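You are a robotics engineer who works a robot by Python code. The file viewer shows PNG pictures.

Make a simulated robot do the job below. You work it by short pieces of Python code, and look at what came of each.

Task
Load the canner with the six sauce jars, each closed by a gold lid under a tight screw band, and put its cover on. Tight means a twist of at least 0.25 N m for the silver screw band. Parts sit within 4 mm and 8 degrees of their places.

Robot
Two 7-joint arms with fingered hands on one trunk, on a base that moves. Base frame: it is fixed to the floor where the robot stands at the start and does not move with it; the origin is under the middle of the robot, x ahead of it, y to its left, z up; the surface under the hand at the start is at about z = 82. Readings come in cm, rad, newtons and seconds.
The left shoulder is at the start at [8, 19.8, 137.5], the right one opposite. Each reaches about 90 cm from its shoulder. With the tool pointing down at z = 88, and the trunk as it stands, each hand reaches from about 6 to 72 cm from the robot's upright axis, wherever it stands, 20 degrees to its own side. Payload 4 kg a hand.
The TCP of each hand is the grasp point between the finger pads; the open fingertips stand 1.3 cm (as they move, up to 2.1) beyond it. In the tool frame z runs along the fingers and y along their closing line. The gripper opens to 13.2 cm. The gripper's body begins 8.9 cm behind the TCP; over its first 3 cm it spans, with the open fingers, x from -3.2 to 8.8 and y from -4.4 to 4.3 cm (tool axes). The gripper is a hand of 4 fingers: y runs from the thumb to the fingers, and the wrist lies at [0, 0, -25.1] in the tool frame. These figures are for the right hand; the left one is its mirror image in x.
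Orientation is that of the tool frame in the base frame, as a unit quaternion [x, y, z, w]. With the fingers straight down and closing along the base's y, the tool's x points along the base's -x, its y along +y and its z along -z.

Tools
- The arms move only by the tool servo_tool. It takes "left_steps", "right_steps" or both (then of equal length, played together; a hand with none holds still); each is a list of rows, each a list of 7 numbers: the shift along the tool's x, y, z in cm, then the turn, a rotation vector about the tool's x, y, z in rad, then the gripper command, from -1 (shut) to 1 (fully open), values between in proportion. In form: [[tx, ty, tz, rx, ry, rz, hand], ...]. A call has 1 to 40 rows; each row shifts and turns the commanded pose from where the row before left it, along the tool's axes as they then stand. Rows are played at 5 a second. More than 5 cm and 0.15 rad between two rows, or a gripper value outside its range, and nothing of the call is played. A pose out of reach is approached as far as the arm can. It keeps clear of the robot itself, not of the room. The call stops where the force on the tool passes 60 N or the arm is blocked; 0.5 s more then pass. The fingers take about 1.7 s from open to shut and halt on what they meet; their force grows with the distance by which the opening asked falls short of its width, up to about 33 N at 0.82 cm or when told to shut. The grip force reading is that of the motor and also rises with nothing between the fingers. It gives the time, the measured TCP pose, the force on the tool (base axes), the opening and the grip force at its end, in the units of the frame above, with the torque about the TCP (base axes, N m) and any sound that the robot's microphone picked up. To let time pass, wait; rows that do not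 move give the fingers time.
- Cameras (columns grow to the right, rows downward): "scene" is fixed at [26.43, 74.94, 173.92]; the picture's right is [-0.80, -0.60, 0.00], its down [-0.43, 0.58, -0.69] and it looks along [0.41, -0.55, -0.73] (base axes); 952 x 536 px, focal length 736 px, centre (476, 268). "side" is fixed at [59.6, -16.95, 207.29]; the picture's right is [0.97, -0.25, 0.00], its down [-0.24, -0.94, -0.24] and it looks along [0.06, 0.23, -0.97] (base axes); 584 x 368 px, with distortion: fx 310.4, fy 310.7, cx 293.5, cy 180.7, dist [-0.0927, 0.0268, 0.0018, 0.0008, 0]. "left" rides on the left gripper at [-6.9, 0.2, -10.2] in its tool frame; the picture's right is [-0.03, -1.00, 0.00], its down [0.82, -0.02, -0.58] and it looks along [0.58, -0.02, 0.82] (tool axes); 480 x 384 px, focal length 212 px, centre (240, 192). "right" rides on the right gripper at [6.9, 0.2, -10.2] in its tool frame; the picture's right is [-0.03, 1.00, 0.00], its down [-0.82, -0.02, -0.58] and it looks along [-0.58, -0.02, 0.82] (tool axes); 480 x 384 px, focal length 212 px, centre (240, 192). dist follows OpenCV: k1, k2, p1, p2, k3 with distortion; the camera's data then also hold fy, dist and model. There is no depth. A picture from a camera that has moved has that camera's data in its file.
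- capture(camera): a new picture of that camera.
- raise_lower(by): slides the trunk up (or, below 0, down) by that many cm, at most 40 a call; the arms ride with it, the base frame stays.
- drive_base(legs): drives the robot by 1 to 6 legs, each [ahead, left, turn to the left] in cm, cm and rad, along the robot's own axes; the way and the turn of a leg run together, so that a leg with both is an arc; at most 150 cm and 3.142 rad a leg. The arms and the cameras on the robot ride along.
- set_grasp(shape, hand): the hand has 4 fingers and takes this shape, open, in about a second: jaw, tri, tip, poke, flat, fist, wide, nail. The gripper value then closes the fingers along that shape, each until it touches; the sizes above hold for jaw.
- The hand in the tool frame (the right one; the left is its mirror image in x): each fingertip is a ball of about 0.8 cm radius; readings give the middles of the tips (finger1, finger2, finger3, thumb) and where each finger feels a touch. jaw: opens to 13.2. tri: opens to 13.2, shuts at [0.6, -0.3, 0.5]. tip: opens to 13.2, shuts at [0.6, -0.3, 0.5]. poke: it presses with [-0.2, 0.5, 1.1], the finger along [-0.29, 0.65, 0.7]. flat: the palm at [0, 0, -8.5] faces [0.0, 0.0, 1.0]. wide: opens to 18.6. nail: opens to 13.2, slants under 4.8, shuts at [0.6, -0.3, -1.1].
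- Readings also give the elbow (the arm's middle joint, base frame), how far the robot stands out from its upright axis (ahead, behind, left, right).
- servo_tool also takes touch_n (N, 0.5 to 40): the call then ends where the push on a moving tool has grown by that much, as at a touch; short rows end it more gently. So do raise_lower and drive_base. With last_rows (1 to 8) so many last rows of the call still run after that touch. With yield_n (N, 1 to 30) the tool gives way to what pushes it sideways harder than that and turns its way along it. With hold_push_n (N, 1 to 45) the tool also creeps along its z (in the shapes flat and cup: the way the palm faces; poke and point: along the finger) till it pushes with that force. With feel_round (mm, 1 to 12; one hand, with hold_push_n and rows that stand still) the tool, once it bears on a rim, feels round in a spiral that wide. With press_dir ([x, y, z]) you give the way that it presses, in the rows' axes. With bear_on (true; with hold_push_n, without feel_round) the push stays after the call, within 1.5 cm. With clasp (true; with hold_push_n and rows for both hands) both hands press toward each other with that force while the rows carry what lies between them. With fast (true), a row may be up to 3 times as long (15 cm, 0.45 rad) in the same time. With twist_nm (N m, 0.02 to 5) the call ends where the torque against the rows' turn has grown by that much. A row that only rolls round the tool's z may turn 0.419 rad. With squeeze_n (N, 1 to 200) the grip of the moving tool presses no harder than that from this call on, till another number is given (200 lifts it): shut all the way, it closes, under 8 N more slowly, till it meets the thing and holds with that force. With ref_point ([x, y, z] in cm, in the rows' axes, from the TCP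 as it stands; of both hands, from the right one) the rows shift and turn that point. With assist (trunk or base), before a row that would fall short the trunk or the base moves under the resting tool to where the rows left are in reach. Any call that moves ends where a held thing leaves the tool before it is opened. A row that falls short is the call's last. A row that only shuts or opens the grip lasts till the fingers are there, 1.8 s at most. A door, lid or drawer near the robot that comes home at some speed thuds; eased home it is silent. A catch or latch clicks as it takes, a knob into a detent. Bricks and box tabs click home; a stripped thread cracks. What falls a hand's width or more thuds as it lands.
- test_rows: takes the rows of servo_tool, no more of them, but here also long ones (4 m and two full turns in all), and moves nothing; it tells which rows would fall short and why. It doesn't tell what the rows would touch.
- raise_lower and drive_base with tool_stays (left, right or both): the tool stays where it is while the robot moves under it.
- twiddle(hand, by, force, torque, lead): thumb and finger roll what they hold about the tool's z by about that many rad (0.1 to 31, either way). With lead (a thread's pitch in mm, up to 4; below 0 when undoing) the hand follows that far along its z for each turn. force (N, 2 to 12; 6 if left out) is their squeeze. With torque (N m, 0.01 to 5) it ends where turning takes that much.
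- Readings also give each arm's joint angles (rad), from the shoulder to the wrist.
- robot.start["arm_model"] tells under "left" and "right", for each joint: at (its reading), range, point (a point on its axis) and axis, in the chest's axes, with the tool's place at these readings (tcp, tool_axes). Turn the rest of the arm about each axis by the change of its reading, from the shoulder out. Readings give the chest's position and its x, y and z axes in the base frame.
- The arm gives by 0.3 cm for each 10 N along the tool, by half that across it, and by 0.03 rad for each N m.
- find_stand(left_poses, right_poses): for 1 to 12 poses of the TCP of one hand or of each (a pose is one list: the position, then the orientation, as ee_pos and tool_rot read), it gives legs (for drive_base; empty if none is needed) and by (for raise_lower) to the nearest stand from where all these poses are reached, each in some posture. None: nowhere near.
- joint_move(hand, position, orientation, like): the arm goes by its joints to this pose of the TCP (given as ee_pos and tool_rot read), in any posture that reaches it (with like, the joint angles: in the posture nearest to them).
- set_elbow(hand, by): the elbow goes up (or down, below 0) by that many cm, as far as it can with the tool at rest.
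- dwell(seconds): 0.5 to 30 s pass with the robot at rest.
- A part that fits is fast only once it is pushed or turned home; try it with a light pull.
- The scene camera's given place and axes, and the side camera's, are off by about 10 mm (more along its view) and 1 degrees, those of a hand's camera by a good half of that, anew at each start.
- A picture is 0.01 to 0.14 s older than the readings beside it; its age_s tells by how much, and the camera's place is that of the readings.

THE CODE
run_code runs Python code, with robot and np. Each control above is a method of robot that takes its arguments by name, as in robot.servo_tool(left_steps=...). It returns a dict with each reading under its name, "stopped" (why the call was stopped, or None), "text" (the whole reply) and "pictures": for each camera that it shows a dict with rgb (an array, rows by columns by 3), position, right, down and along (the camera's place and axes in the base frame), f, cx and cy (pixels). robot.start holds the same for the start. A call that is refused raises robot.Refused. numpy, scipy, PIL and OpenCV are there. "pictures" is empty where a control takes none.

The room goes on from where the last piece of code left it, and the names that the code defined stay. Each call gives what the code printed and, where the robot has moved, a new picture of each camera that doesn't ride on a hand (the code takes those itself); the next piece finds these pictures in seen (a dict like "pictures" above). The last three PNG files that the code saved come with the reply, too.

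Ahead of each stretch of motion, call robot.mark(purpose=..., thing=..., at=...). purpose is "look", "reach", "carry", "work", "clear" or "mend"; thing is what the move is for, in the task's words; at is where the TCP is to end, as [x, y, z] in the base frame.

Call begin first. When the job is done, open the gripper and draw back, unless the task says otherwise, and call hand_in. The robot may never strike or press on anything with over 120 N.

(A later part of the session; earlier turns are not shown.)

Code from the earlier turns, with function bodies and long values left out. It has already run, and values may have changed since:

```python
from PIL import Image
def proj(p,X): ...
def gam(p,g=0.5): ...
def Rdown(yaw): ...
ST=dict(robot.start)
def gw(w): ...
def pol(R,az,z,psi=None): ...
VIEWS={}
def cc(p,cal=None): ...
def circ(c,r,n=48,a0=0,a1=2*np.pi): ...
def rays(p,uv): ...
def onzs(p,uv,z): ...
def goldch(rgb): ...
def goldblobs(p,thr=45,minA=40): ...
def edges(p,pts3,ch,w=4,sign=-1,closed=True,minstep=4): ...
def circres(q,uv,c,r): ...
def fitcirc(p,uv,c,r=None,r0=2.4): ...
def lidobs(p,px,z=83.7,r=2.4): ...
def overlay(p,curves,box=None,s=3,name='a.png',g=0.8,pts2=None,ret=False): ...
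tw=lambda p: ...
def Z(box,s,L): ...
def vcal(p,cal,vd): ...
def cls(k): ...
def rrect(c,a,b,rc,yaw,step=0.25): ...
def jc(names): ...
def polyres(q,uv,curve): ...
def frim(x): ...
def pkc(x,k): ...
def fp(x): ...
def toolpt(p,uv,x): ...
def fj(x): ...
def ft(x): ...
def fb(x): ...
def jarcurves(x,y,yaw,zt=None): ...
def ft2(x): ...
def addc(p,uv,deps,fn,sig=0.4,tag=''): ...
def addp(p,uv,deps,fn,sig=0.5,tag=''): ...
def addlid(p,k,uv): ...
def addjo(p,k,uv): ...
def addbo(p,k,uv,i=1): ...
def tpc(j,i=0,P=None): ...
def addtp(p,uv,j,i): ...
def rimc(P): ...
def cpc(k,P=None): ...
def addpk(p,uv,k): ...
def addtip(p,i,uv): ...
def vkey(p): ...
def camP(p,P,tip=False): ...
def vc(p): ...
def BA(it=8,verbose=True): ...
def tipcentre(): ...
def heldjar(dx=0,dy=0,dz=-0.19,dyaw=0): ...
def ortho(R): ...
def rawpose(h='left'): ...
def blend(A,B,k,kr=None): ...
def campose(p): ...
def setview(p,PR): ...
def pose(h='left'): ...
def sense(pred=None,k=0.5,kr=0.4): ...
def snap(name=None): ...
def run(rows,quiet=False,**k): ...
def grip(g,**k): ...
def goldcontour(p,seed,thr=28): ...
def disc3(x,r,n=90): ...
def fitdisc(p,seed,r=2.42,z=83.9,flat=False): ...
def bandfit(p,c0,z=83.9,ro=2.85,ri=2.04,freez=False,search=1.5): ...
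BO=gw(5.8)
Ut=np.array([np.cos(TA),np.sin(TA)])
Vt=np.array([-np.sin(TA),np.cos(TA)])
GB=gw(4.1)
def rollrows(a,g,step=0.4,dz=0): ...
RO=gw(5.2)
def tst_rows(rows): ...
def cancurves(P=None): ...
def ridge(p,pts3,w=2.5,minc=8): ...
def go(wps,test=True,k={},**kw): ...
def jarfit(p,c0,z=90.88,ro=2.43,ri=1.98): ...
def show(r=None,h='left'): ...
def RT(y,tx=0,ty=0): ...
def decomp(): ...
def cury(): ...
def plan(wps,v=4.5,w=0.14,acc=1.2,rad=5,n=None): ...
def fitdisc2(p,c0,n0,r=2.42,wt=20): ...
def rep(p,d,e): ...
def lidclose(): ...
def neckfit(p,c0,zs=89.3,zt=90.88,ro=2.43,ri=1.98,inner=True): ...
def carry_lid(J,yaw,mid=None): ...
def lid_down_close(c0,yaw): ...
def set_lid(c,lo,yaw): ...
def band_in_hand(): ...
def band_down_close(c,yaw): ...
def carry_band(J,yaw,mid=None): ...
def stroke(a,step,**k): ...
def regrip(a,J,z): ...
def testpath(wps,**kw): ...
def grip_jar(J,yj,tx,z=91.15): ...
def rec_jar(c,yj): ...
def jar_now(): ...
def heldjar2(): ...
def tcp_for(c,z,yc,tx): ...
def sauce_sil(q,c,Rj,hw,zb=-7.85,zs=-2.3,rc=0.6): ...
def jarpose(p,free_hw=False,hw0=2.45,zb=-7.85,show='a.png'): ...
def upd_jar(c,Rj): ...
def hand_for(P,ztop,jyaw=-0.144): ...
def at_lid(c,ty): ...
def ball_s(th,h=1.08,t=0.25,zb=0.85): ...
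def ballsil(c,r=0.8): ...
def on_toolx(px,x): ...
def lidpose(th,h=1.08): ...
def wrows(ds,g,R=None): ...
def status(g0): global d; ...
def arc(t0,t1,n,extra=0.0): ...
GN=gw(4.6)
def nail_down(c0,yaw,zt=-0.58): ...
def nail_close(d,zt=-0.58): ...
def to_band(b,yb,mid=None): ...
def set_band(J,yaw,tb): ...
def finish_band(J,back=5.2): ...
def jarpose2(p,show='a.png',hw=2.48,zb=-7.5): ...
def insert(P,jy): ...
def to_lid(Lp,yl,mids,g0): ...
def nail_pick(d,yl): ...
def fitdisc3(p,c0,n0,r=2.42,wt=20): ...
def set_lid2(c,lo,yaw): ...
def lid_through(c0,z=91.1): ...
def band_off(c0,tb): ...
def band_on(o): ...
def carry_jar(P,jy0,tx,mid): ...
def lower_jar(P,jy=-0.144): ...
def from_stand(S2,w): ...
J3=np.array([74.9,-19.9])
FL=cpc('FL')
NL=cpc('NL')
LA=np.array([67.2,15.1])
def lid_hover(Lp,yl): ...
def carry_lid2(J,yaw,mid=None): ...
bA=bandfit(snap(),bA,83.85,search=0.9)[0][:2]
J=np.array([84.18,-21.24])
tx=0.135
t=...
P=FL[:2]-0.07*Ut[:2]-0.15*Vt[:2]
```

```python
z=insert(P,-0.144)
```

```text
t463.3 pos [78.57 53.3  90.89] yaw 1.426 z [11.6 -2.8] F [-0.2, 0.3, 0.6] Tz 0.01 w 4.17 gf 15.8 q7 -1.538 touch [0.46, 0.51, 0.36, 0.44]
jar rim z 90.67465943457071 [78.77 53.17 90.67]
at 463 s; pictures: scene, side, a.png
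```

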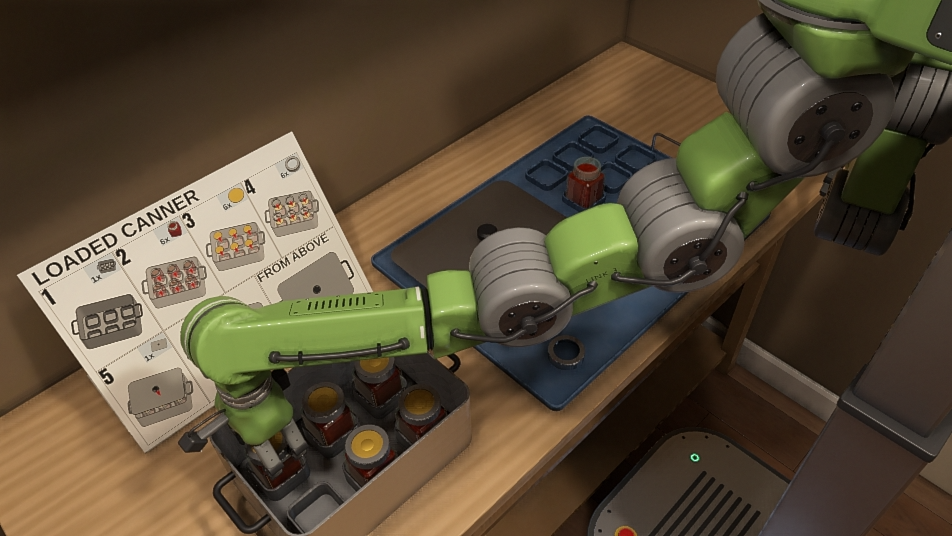

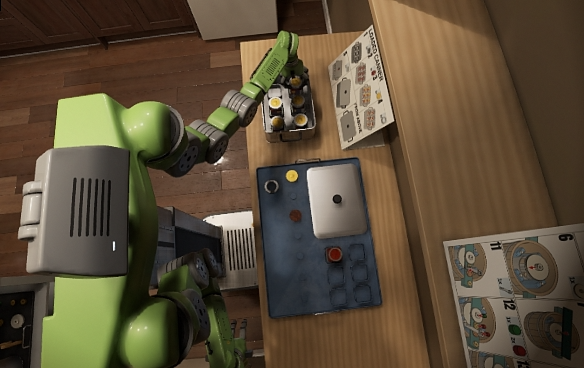

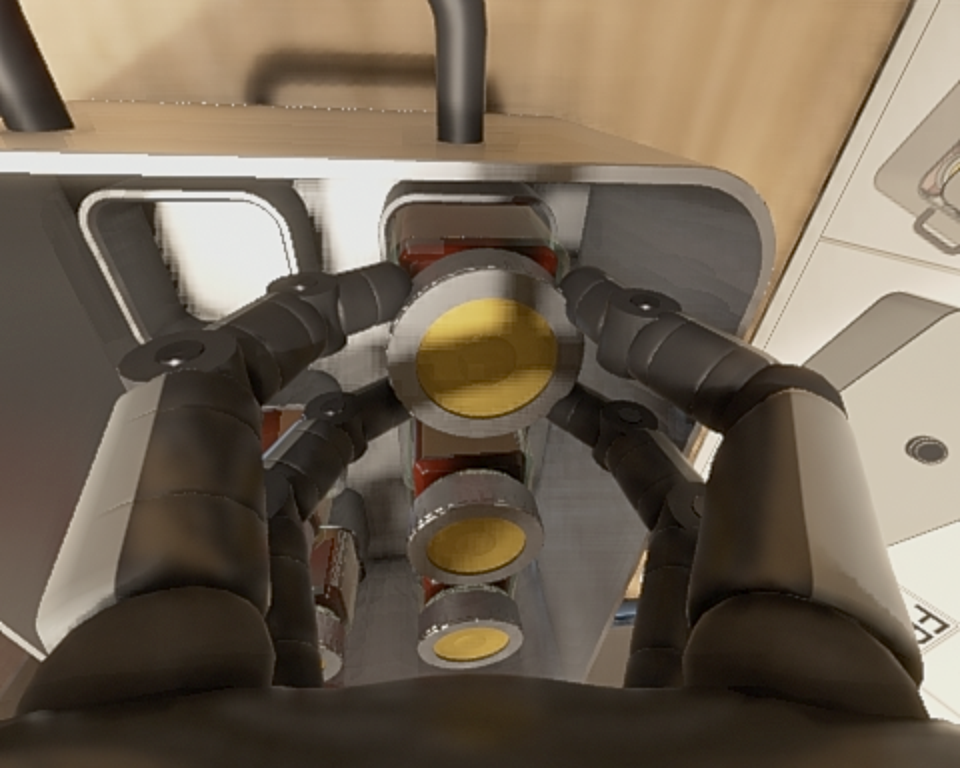

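```python
print(LA,bA,J3,NL)
p=pose()[0]; y,tx,ty=decomp(); yl=3.05
w=[[p[0]-0.1,p[1],97.5,y,gw(5),tx,ty],[78,30,97.5,(y+yl)/2,gw(9),0,0],[LA[0],LA[1],91.0,yl,1.0],[LA[0],LA[1],88.5,yl,1.0]]
testpath(w,rad=[3,14,2])
```

```text
[67.2 15.1] [58.07 13.36] [ 74.9 -19.9] [69.35 54.63 85.37]
at 463 s; pictures: scene, side
```

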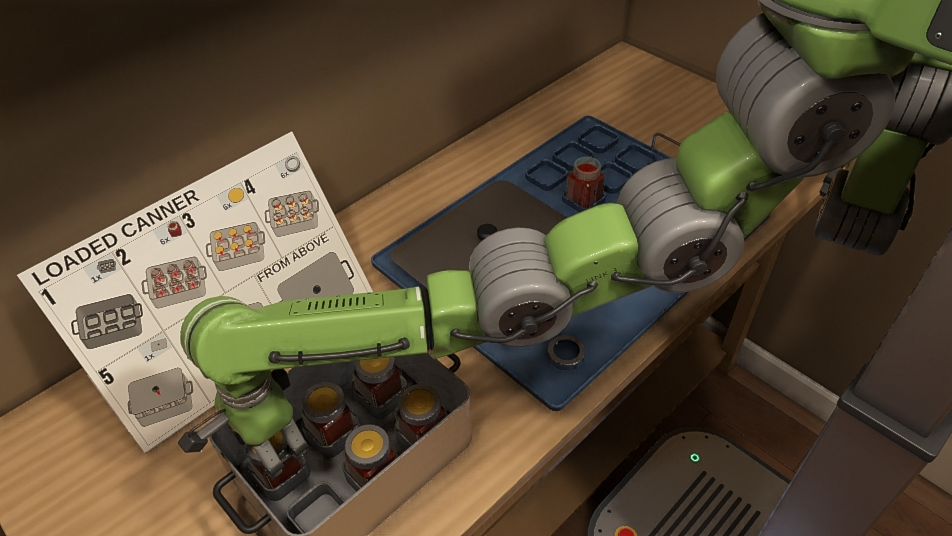

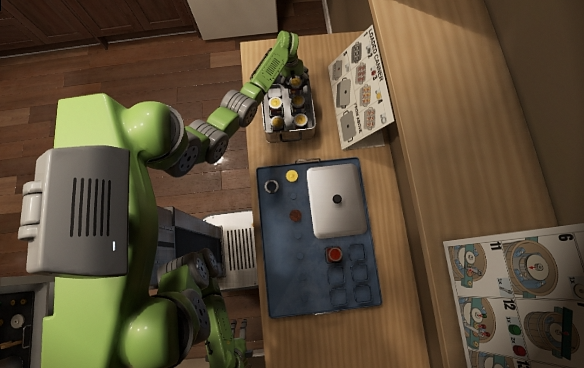

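```python
print(testpath(w,rad=[3,14,2]))
print([k for k in VIEWS.keys()])
for k,v in VIEWS.items():
    try:
        q=vc(v); uv=proj(q,np.array([[70,22,87.5]]))[0]; print(k,np.round(q['position'],1),np.round(uv))
    except Exception as e: print(k,e)
```

```text
every row is in reach
['v0', 'v1', 'v2', 'v3', 'v4', 'v5', 'v6', 'v7', 'v8', 'v9', 'v10', 'v11', 'v12', 'v13', 'v14', 'v15', 'v16', 'v17', 'v18', 'v19', 'v20', 'v21', 'v22', 'v23', 'v24', 'v25', 'v26', 'v27', 'v28', 'v29', 'v30', 'v31', 'v32', 'v33', 'v34', 'v35', 'v36', 'v37', 'v38', 'v40', 'v39', 'v41', 'v42', 'v43', 'v44', 'flip0', 'flip1', 'cov1', 'cov2', 'cov3']
v0 [ 27.6  18.5 111.8] [251. 289.]
v1 [ 57.5  -3.4 111.8] [548.  34.]
v2 [ 62.1 -19.8 106.2] [545. 229.]
v3 [ 61.7 -19.3 101.1] [631. 249.]
v4 [ 67.2 -27.1 103.3] [1203.  -30.]
v5 [ 67.2 -27.  101.2] [1361.  -44.]
v6 [ 55.2 -28.   96.3] [514. 374.]
v7 [ 55.4 -28.   94.4] [531. 395.]
v8 [ 55.4 -28.   94.4] [531. 395.]
v9 [ 56.  -29.   94.4] [541. 394.]
v10 [ 55.9 -28.9  94.4] [540. 395.]
v11 [ 56.  -29.4  94.8] [539. 392.]
v12 [ 55.5 -28.2  94.4] [533. 396.]
v13 [ 55.2 -27.7  94.4] [529. 396.]
v14 [ 55.1 -28.3  94.7] [528. 393.]
v15 [ 57.7 -29.3  95.7] [548. 379.]
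v16 [ 58.1 -28.2  95.4] [550. 380.]
v17 [ 56.  -38.3  95.9] [349. 411.]
v18 [ 56.2 -38.4  94.7] [353. 420.]
v19 [ 71.8 -34.1 104.5] [321. 350.]
v20 [ 71.9 -34.  102.1] [325. 364.]
v21 [ 71.9 -34.  102.1] [325. 365.]
v22 [ 60.5 -31.   96.3] [1491.  138.]
v23 [ 60.7 -31.2  94.4] [1776.  153.]
v24 [ 73.1 -34.2 104.1] [273. 356.]
v25 [ 73.2 -34.2 102.4] [275. 366.]
v26 [ 76.9 -33.4 101.8] [134. 363.]
v27 [ 73.6 -34.3 101.8] [266. 371.]
v28 [ 68.2 -24.4 101.6] [-4570.  3313.]
v29 [ 77.5 -33.  101.1] [ 98. 360.]
v30 [ 77.2 -33.3 101.1] [113. 362.]
v31 [ 74.9 -21.4 101.6] [460. 897.]
v32 [ 75.  -21.4 101.5] [465. 900.]
v33 [ 71.1  45.2 113.6] [18. 56.]
v34 [ 71.   45.2 105.1] [-72.  78.]
v35 [ 71.1  45.3 101.5] [-146.   86.]
v36 [ 65.1  13.7 108.4] [339.  86.]
v37 [ 48.9 -10.  104.3] [585. 210.]
v38 [ 67.2 -27.1 103.2] [1183.  -27.]
v40 [ 67.3 -27.  101.9] [1260.  -28.]
v39 [ 56.7 -32.1  98.7] [337. 385.]
v41 [ 56.6 -35.   93.4] [276. 302.]
v42 [ 56.8 -34.4  92. ] [278. 308.]
v43 [ 59.3 -29.1  96.4] [290. 400.]
v44 [ 60.5 -31.5 104.7] [289. 349.]
flip0 [ 67.6 -23.7 105.5] [-147. 1186.]
flip1 [ 61.  -28.6  97.3] [1353.  126.]
cov1 [ 70.7  11.3 106.8] [396. -13.]
cov2 [ 70.7  11.2 106.8] [397. -13.]
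cov3 [58.7  6.9 95.2] [508. 261.]
at 463 s; pictures: scene, side
```

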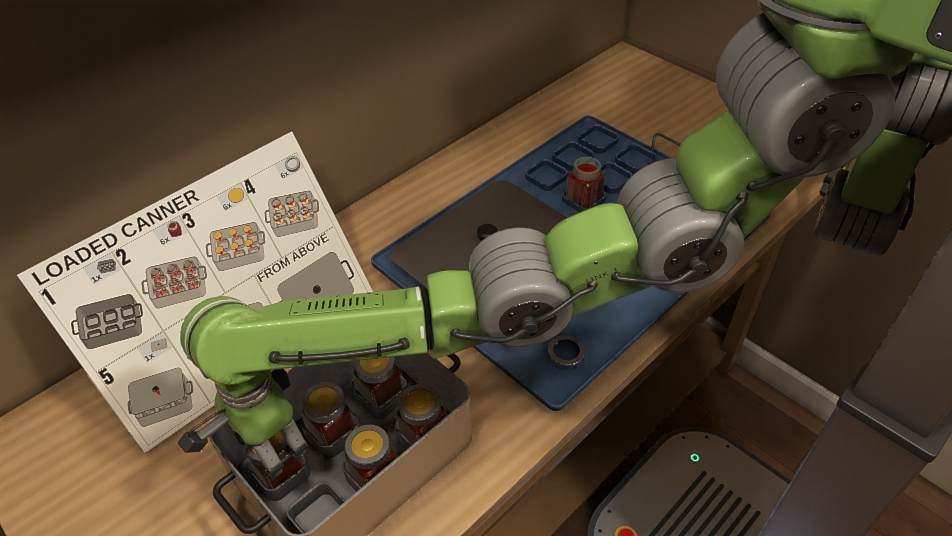

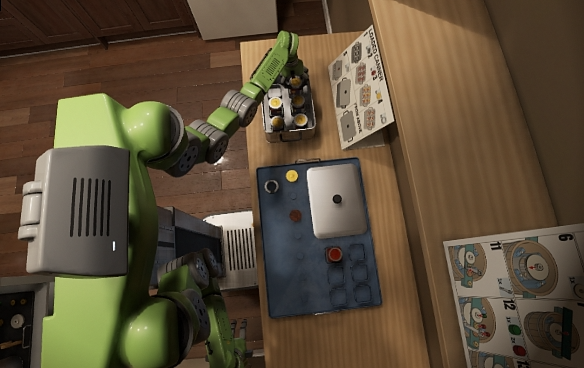

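```python
Image.fromarray(gam(VIEWS['v36'],0.7)).resize((1200,960),Image.BICUBIC).save('a.png')
Image.fromarray(gam(VIEWS['cov1'],0.7)).resize((1200,960),Image.BICUBIC).save('b.png')
Image.fromarray(gam(VIEWS['v1'],0.7)).resize((1200,960),Image.BICUBIC).save('c.png')
```

```text
at 463 s; pictures: a.png, b.png, c.png
```

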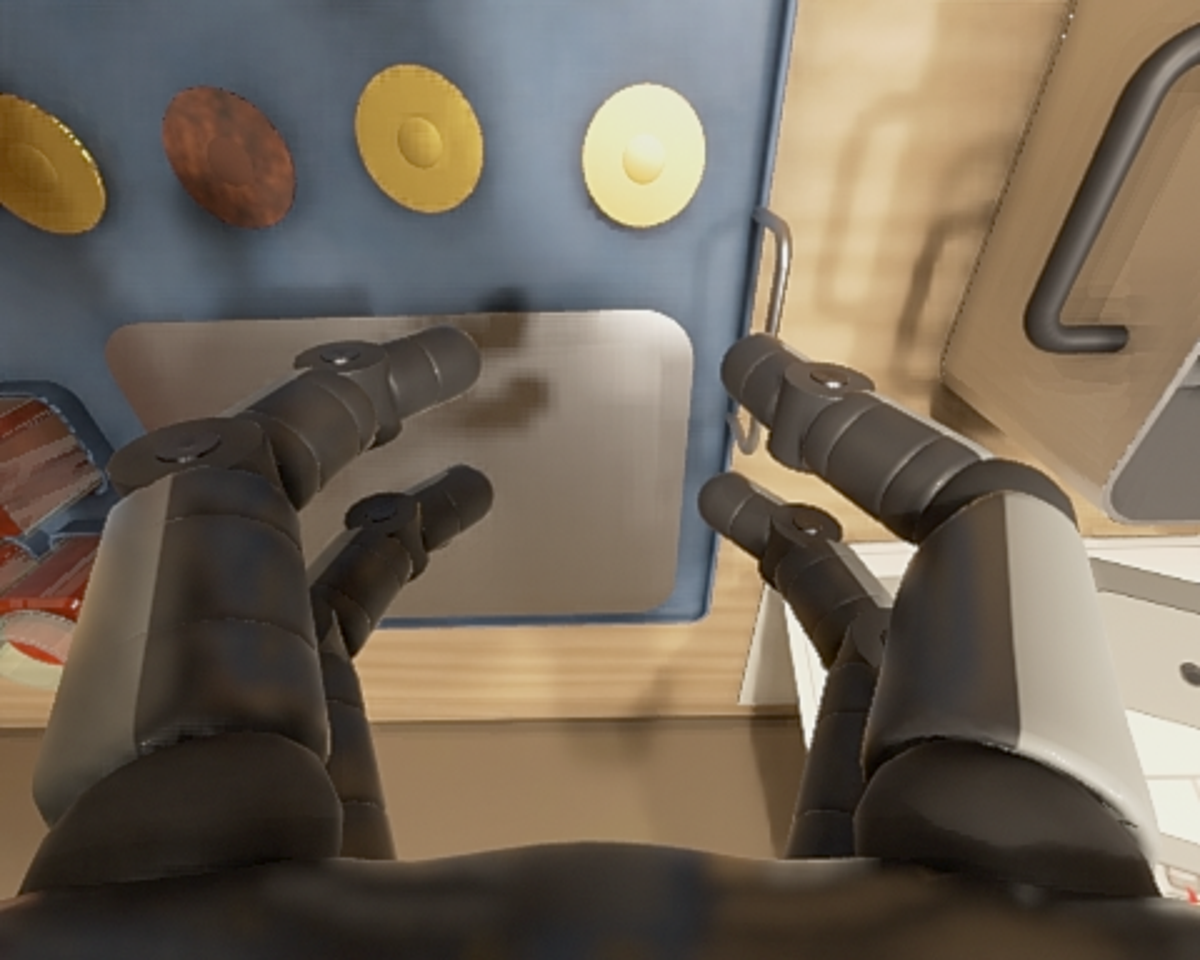

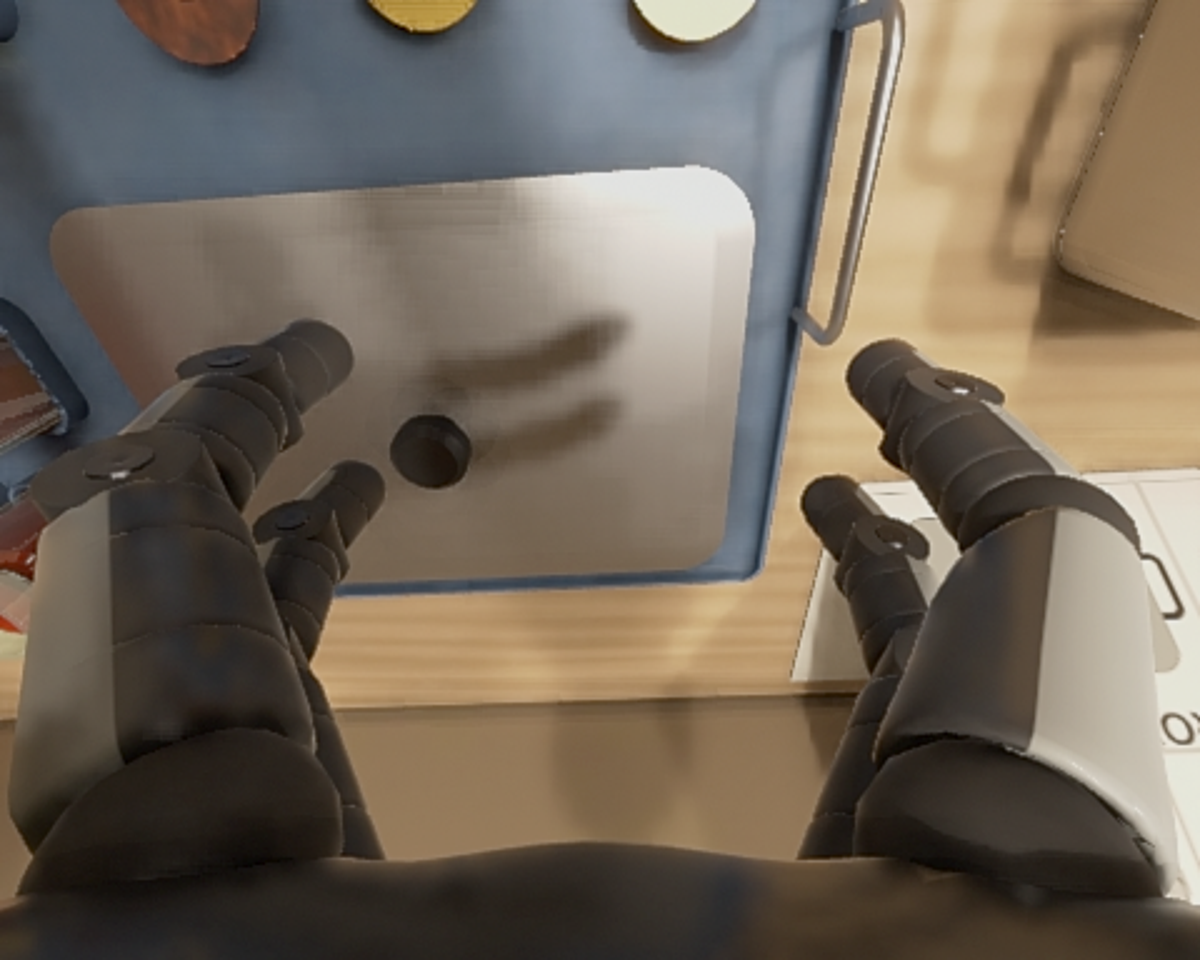

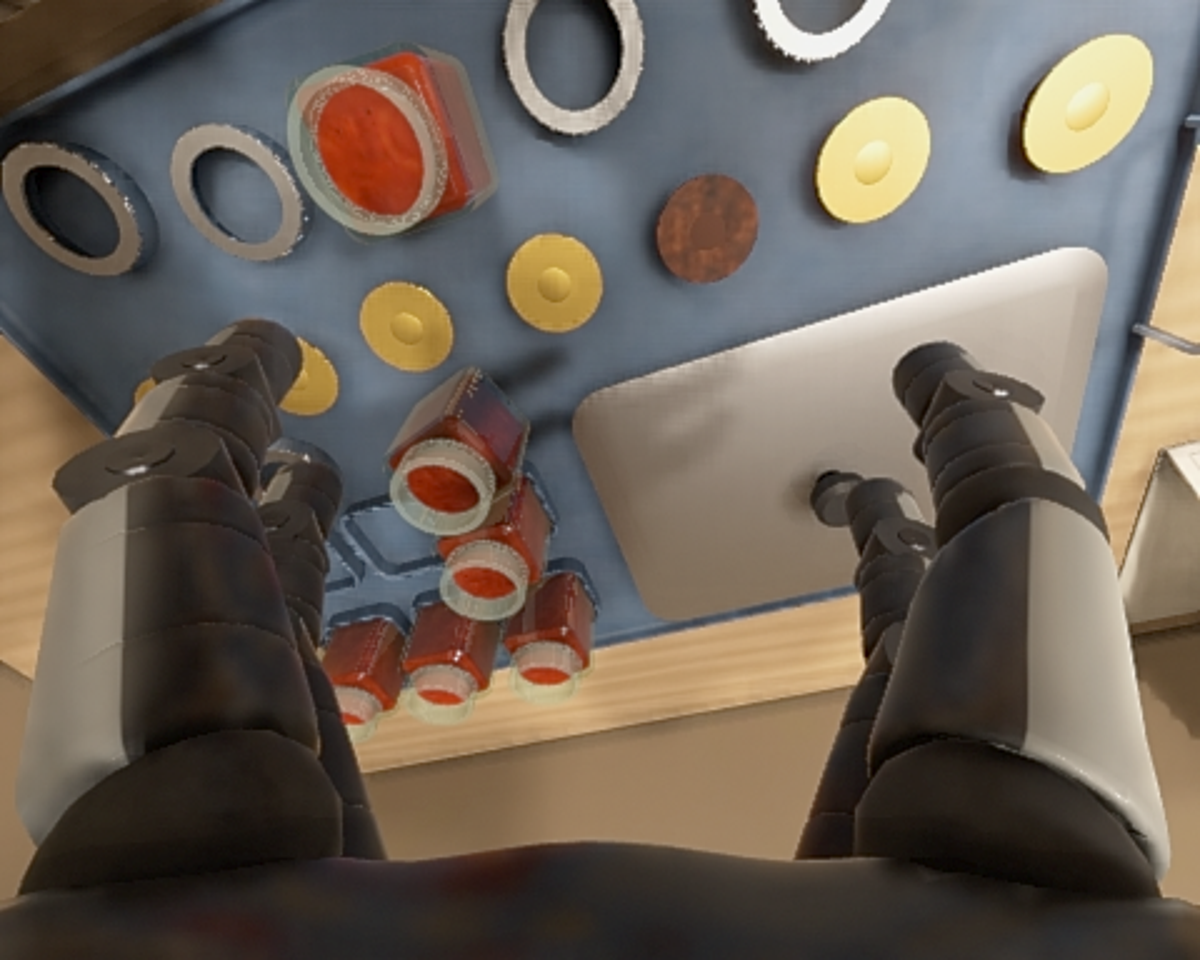

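```python
def tri(obs):
    A=np.zeros((3,3)); b=np.zeros(3)
    for q,uv in obs:
        d=rays(q,np.array([uv],float))[0]; d/=np.linalg.norm(d); M=np.eye(3)-np.outer(d,d); A+=M; b+=M@q['position']
    X=np.linalg.solve(A,b); return X,[np.round(proj(q,X[None])[0]-uv,1) for q,uv in obs]
s=2.5
print(tri([(vc(VIEWS['v36']),np.array([782,232])/s),(vc(VIEWS['cov1']),np.array([892,12])/s)]))
print(tri([(vc(VIEWS['v36']),np.array([748,447])/s),(vc(VIEWS['cov1']),np.array([828,337])/s)]))
for z in (86,87.5): print(onzs(vc(VIEWS['v36']),np.array([[782,232],[748,447]])/s,z))
print(onzs(vc(VIEWS['v36']),np.array([[643,157]])/s,83.96))
for yl in (3.05,3.3,3.6):
    R=Rdown(yl); print(yl,[np.round(LA+(R@[a,b,0])[:2],1) for a in (1.8,-1.8) for b in (-7.4,)])
```

```text
(array([70.39, 19.91, 86.73]), [array([-0.2, -0.1]), array([0.3, 0.1])])
(array([79.93, 18.57, 86.71]), [array([-0.4, -0.2]), array([0.5, 0.2])])
[[70.58 20.14 86.  ]
 [80.46 18.77 86.  ]]
[[70.22 19.71 87.5 ]
 [79.43 18.43 87.5 ]]
[[67.35 15.19 83.96]]
3.05 [array([69.7, 22.3]), array([66.1, 22.6])]
3.3 [array([67.8, 22.7]), array([64.3, 22.1])]
3.6 [array([65.5, 22.5]), array([62.3, 20.9])]
at 463 s; pictures: none, as the robot has not moved
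```

```python
LA=np.array([67.3,15.15])
p=pose()[0]; y,tx,ty=decomp()
for yl in (1.43,4.5):
    w=[[p[0]-0.1,p[1],97.5,y,gw(5),tx,ty],[78,25,97.5,(y+yl)/2,gw(9),0,0],[LA[0],LA[1],91.0,yl,1.0],[LA[0],LA[1],83.4,yl,1.0],[LA[0],LA[1],94,yl,1.0],[J3[0],J3[1],94,3.6,1],[J3[0],J3[1],90.6,3.6,1],[J3[0],J3[1],94.3,3.6,1],[bA[0],bA[1],92.5,4.5,1],[bA[0],bA[1],84.1,4.5,1]]
    print(yl,testpath(w,rad=[3,14,2,0.1,4,1,0.1,2,1.5]))
print(ST['left_joint angles'], ST.get('left_elbow'))
```

```text
1.43 every row is in reach
4.5 every row is in reach
[0.927, 0.513, 0.468, 0.63, 2.644, 1.876, -1.538] [54.09, 32.12, 118.37]
at 463 s; pictures: scene, side
```

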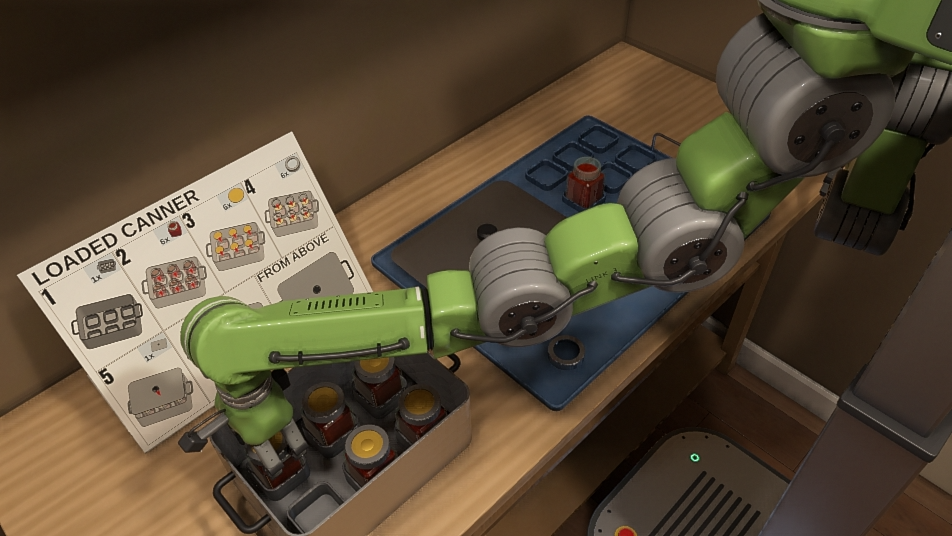

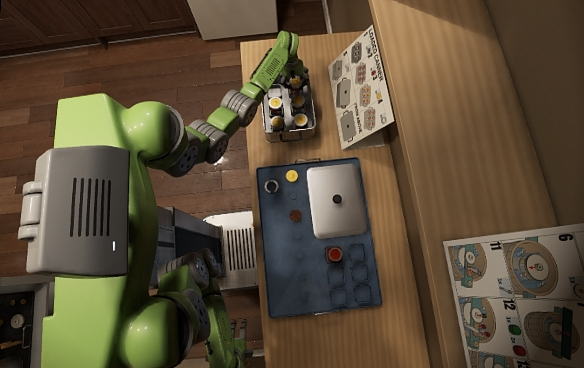

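```python
p=pose()[0]
robot.mark(purpose='clear',thing='closed sauce jar, now in the canner',at=[float(p[0]),float(p[1]),97.5])
r=grip(gw(5.0))
yl=1.43; Lp=LA
robot.mark(purpose='reach',thing='gold lid',at=[float(Lp[0]),float(Lp[1]),83.4])
p=pose()[0]; y,tx,ty=decomp()
w=[[p[0]-0.1,p[1],97.7,y,gw(5),tx,ty],[77,25,97.7,yl,gw(9),0,0],[Lp[0],Lp[1],91.0,yl,1.0],[Lp[0],Lp[1],88.5,yl,1.0]]
r=go(w,v=4.4,acc=0.9,rad=[2.5,12,2.0],k=dict(squeeze_n=12))
snap('cov4')
d=lid_hover(Lp,yl)
Image.fromarray(gam(VIEWS['cov4'],0.7)).resize((960,768),Image.BICUBIC).save('b.png')
```

```text
t465.4 pos [78.57 53.33 90.95] yaw 1.427 z [11.7 -2.8] F [-0.5, 0.4, 0.6] Tz 0.0 w 4.99 gf 0.1 q7 -1.539 touch None
t469.9 pos [67.23 15.16 88.42] yaw 1.429 z [0.1 0.1] F [-0.5, 0.7, 0.4] Tz 0.02 w 13.14 gf 0.1 q7 -0.97 touch None
lid [67.03 15.13 83.95] tilt [-0.74  0.05] e0.08 in tool [0.08 0.14 4.39] n [-0.8 -0.1]
t472.7 pos [67.09 15.13 84.9 ] yaw 1.429 z [0.  0.1] F [-0.1, -0.3, 0.1] Tz 0.0 w 4.98 gf 3.0 q7 -0.883 touch None
lid [67.11 15.25 83.97] tilt [-0.82  0.55] e0.11 in tool [-0.12 -0.    0.92] n [-0.9 -0.4]
at 473 s; pictures: scene, side, a.png, b.png
```

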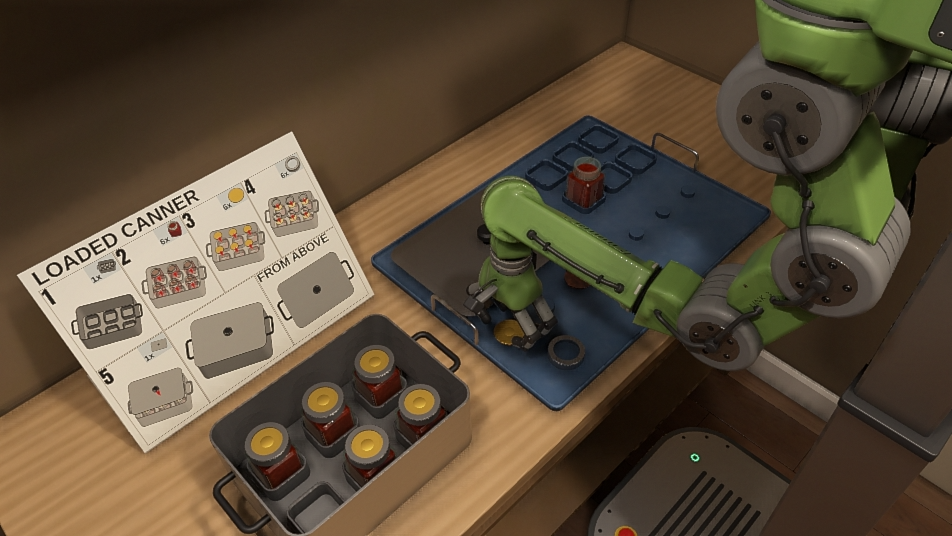

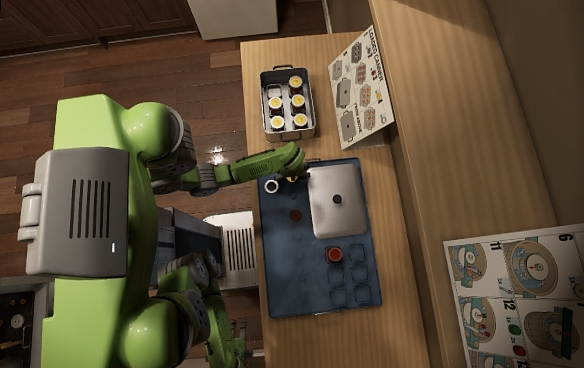

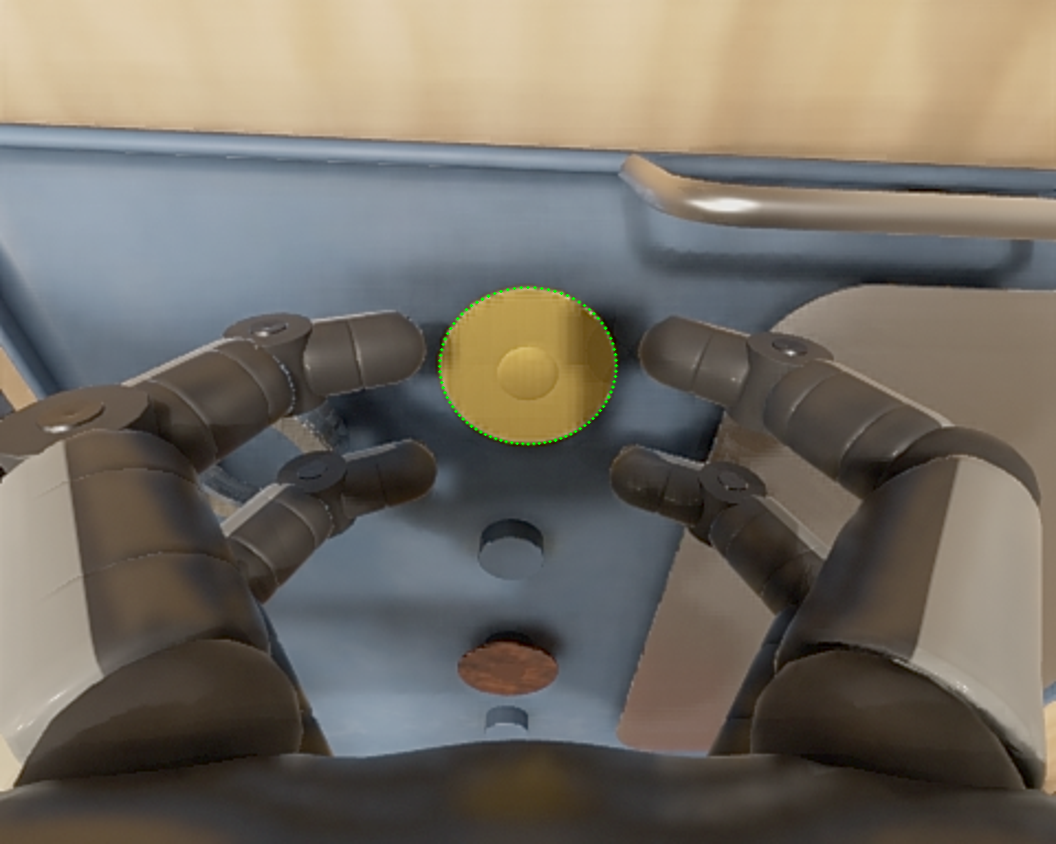

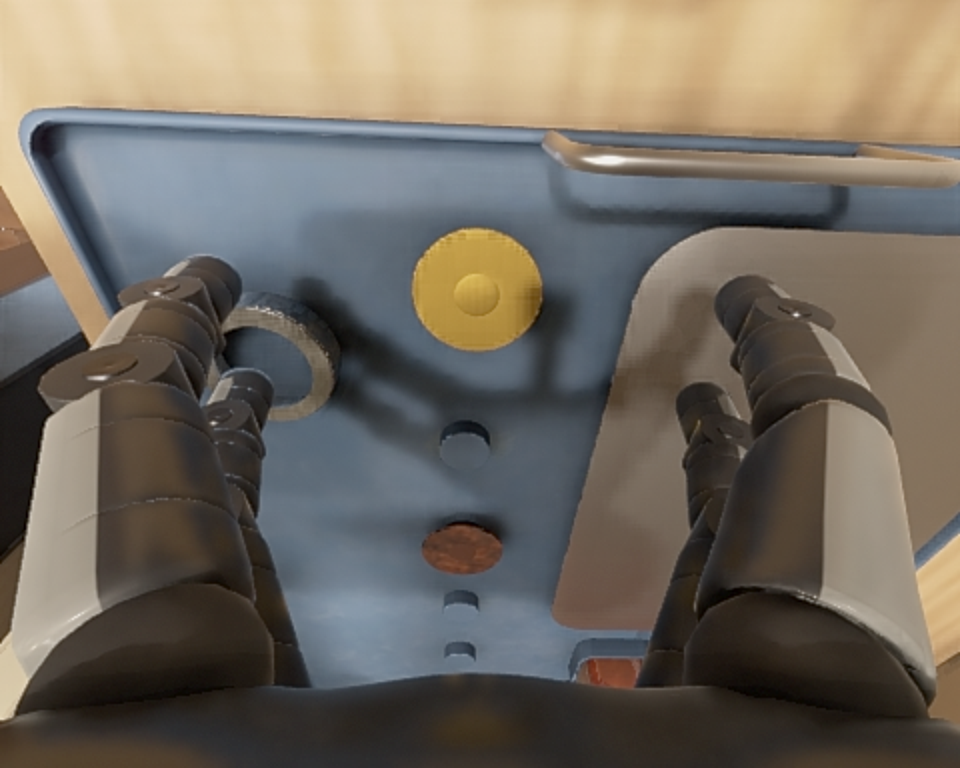

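```python
p,R=pose(); q=vc(snap()); snap('cov5')
def in_plane_x(uv,xt):
    dd=rays(q,np.array([uv],float))[0]; o=R.T@(q['position']-p); dt=R.T@dd
    return o+dt*(xt-o[0])/dt[0]
for uv in [(267,328),(790,347),(70,412)]:
    print([np.round(in_plane_x(np.array(uv)/2.2,xt),2) for xt in (-2.6,-2.8)])
for uv in [(312,470),(733,482)]:
    print([np.round(in_plane_x(np.array(uv)/2.2,xt),2) for xt in (0.8,1.0)])
print(ST['left_fingertips'],ST['left_width'])
c,e,eo,ei=bandfit(VIEWS['cov4'],bA,83.85,search=0.6); print(c,e,R.T@(c[:3]-p))
print(onzs(q,np.array([[715,440],[650,640],[775,330]])/2.2,83.3))
```

```text
[array([-2.6 ,  5.05, -2.03]), array([-2.8 ,  4.8 , -2.45])]
[array([-2.6 , -5.03, -2.08]), array([-2.8 , -4.77, -2.5 ])]
[array([-2.6 ,  6.46, -4.95]), array([-2.8 ,  6.14, -5.22])]
[array([ 0.8 ,  4.9 , -2.26]), array([ 1.  ,  5.03, -2.04])]
[array([ 0.8 , -4.86, -2.26]), array([ 1.  , -5.  , -2.04])]
[[-1.8, 3.09, -1.14], [1.72, 3.07, -1.17], [1.78, -3.14, -1.21], [-1.77, -3.26, -0.93]] 4.98
[57.79 12.76 83.85] 0.38311716796005674 [3.66 8.87 1.04]
[[72.85 11.77 83.3 ]
 [71.33 -0.09 83.3 ]
 [74.   15.5  83.3 ]]
at 473 s; pictures: none, as the robot has not moved
```

```python
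if abs(ST['left_width']-4.55)>0.3:
    pass
d=nail_pick(d,yl)
```

```text
lid [67.11 15.24 83.97] tilt [-0.85  0.54] e0.10 in tool [-0.12 -0.    0.93] n [-1.  -0.4]
t473.7 pos [67.1  15.28 83.39] yaw 1.430 z [-0.3 -0.1] F [0.5, 0.1, -0.5] Tz -0.02 w 4.79 gf 0.1 q7 -0.864 touch None
lid [67.06 15.22 83.93] tilt [-0.94 -0.12] e0.08 in tool [ 0.07  0.03 -0.54] n [-0.8  0.4]
t475.3 pos [67.05 15.26 83.37] yaw 1.429 z [-0.4 -0.2] F [-0.1, -0.6, 2.0] Tz -0.01 w 3.02 gf 4.4 q7 -0.864 touch [-0.56, -0.48, -0.45, -0.57]
lid [67.07 15.26 83.89] tilt [-0.64  0.45] e0.15 in tool [-0.   -0.01 -0.53] n [-0.5 -0.1]
[[-1.77, 2.13, -1.05], [1.8, 2.28, -1.08], [1.8, -2.28, -1.1], [-1.75, -2.44, -1.05]] [[-1.53, 1.77, -0.56], [1.48, 1.83, -0.48], [1.49, -1.87, -0.45], [-1.48, -1.89, -0.57]]
at 475 s; pictures: scene, side, a.png
```

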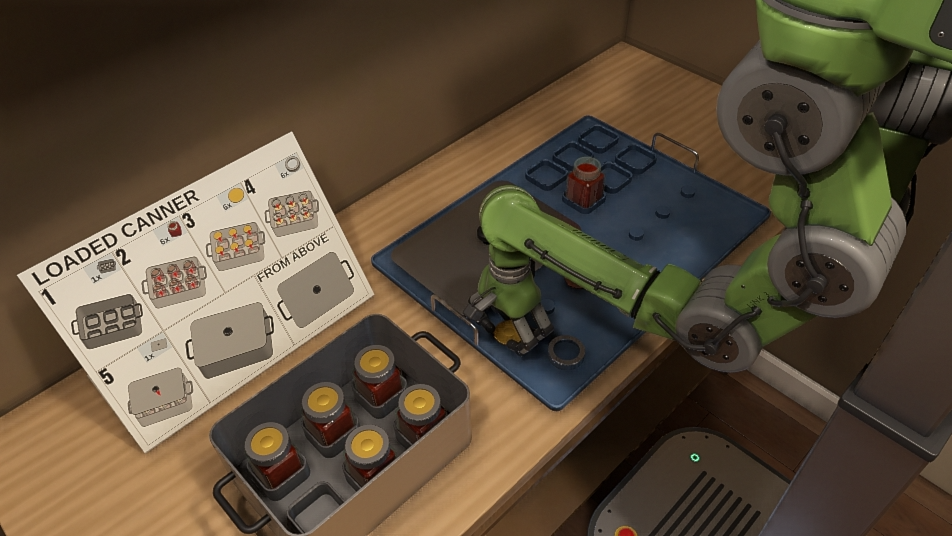

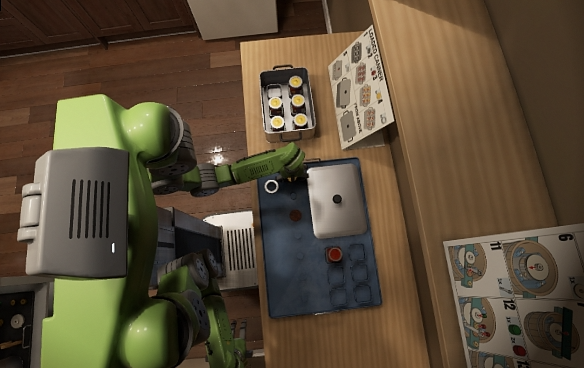

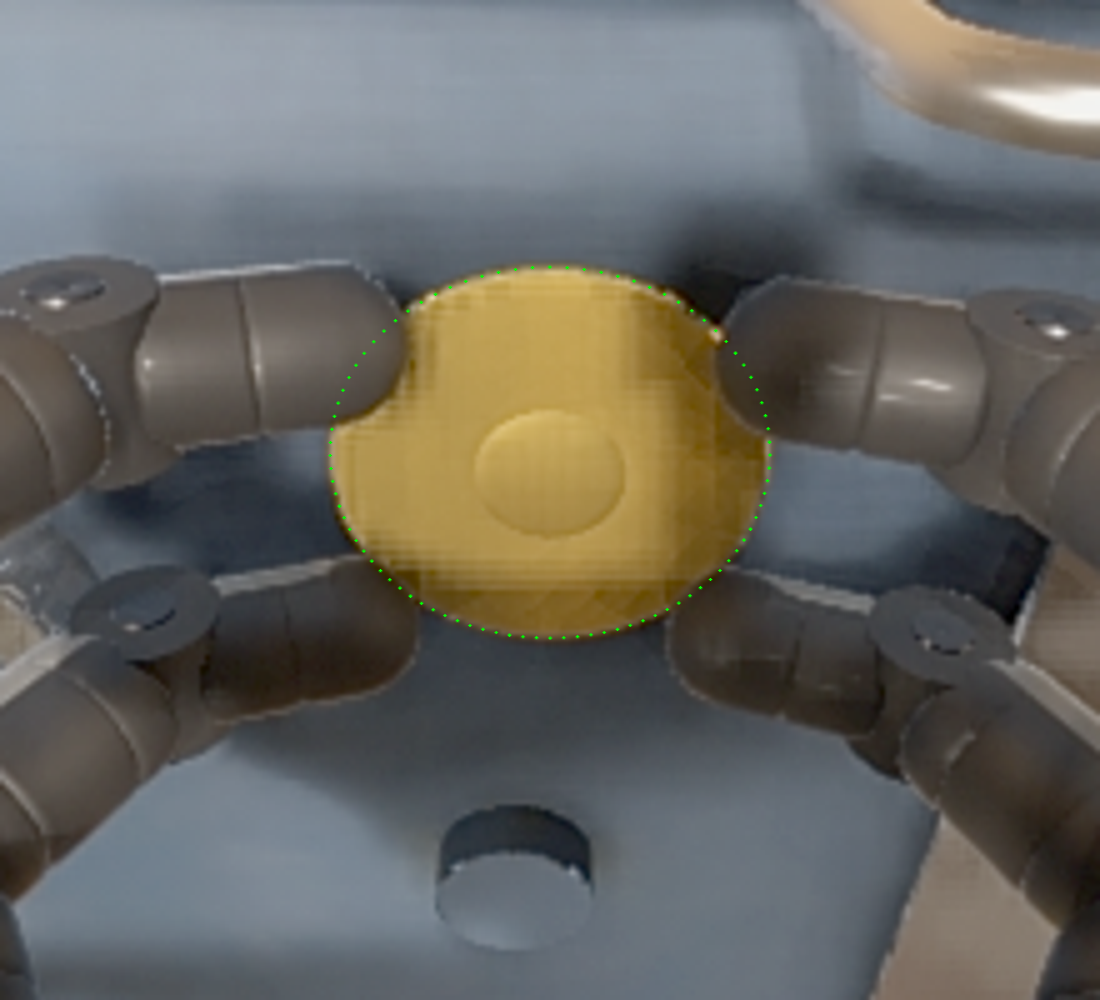

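```python
c,lo=carry_lid2(J3,3.6)
assert np.linalg.norm(c-J3)<0.7
J=set_lid2(c,np.array([-0.02,-0.06,-0.42]),3.6)
print(J)
```

```text
t480.4 pos [ 74.97 -19.98  93.18] yaw 3.600 z [0.2 0.1] F [-1.6, 0.2, 0.0] Tz -0.03 w 3.01 gf 4.5 q7 1.897 touch [-0.53, -0.47, -0.47, -0.49]
neck [ 74.74 -19.86] 0.22926483981039314 60 off [-0.16  0.04]
t482.6 pos [ 74.87 -19.94  90.69] yaw 3.599 z [-0.3 -0.3] F [0.6, -0.8, 0.1] Tz 0.03 w 3.01 gf 4.7 q7 1.969 touch [-0.48, -0.49, -0.51, -0.52]
   > stopped in row 7 (left hand): the force on the tool changed by as much as was asked; the commanded pose now lies on the row's line
neck [ 74.88 -19.92] 0.0807485197570714 lid-neck [-0.05  0.03]
t484.6 pos [ 74.87 -19.87  90.68] yaw 3.599 z [-0.3 -0.3] F [-0.5, 0.4, 0.4] Tz -0.02 w 4.49 gf 0.2 q7 1.965 touch None
lid [ 74.9  -19.79  91.07] tilt [0.26 0.18] e0.17 in tool [ 0.06 -0.06 -0.39] n [-0.2  0.4]
neck [ 74.89 -19.89] 0.09483987838702364 lid-neck [0.02 0.1 ]
[ 74.89 -19.84]
at 485 s; pictures: scene, side, b.png, a.png
```

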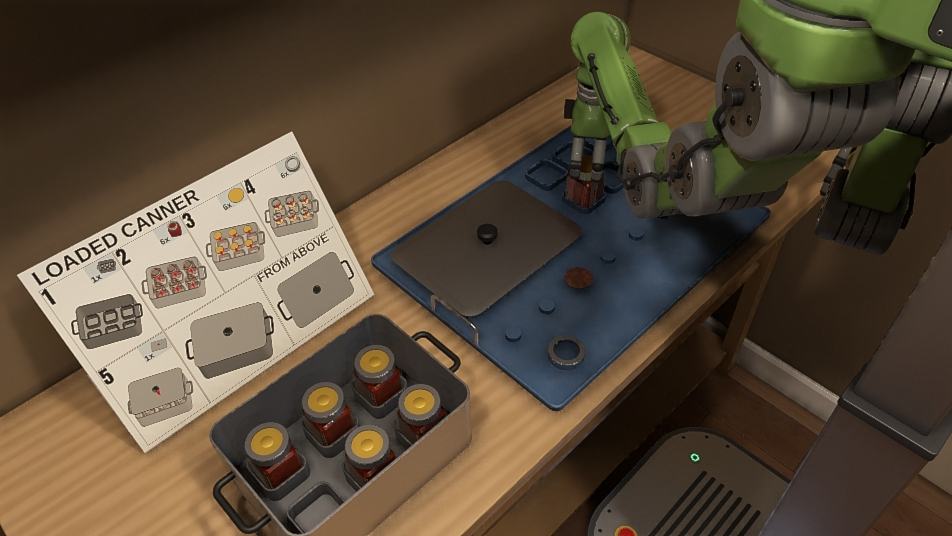

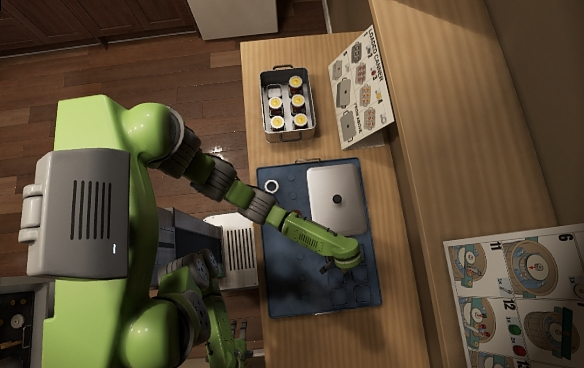

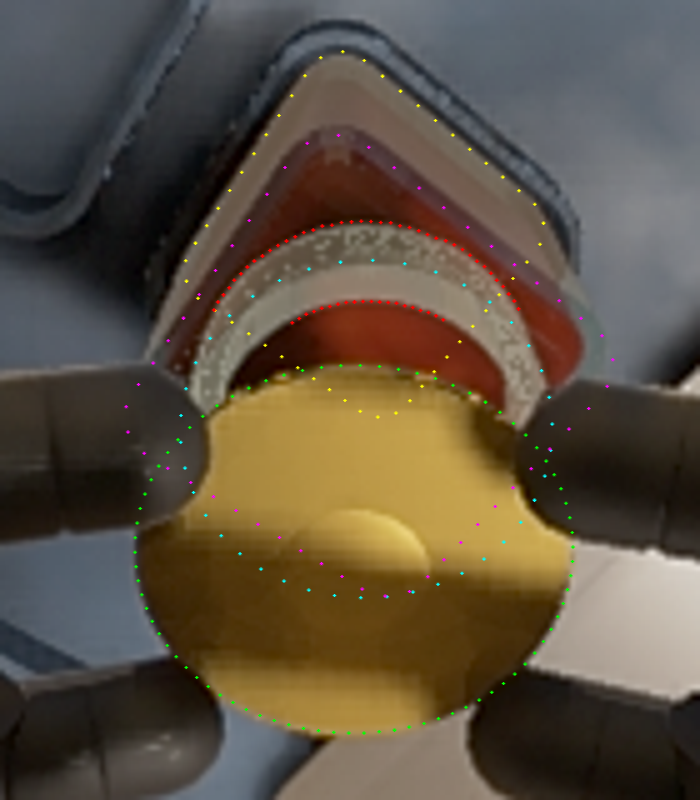

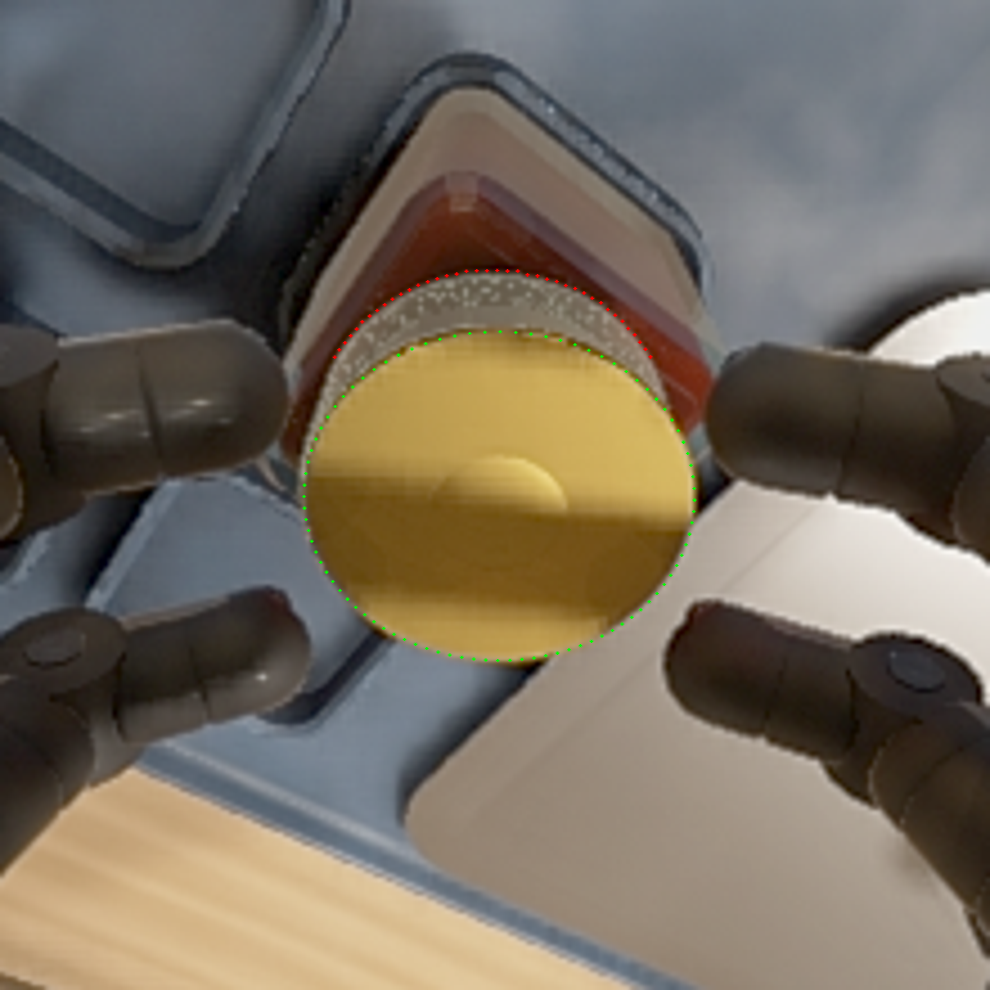

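```python
bA=np.array([57.95,13.0]); yb=4.4
print(BO,gw(6.5),GB)
p=pose()[0]; y=cury()
print(testpath([[p[0],p[1],94.3,y,GN],[bA[0],bA[1],92.5,yb,1.0],[bA[0],bA[1],84.1,yb,1.0],[bA[0],bA[1],95.2,yb,1.0],[J[0],J[1],95.2,4.38,1.0],[J[0],J[1],92,4.38,1.0]],rad=[2.5,1.5,0.1,5,1.2]))
c=to_band(bA,yb)
```

```text
-0.12121212121212122 -0.015151515151515138 -0.3787878787878788
every row is in reach
t488.5 pos [57.91 13.05 91.01] yaw 4.401 z [ 0.2 -0. ] F [-1.1, -0.1, 0.2] Tz 0.03 w 13.13 gf 0.1 q7 1.864 touch None
[58.06 13.11 83.85] 0.2512437452969538
t491.1 pos [58.07 13.09 86.07] yaw 4.401 z [-0.1  0.3] F [0.4, 1.0, 0.3] Tz 0.0 w 6.05 gf 2.9 q7 2.079 touch None
[58.07 13.1  83.85] 0.20216944261194444 60 48
at 491 s; pictures: scene, side, a.png
```

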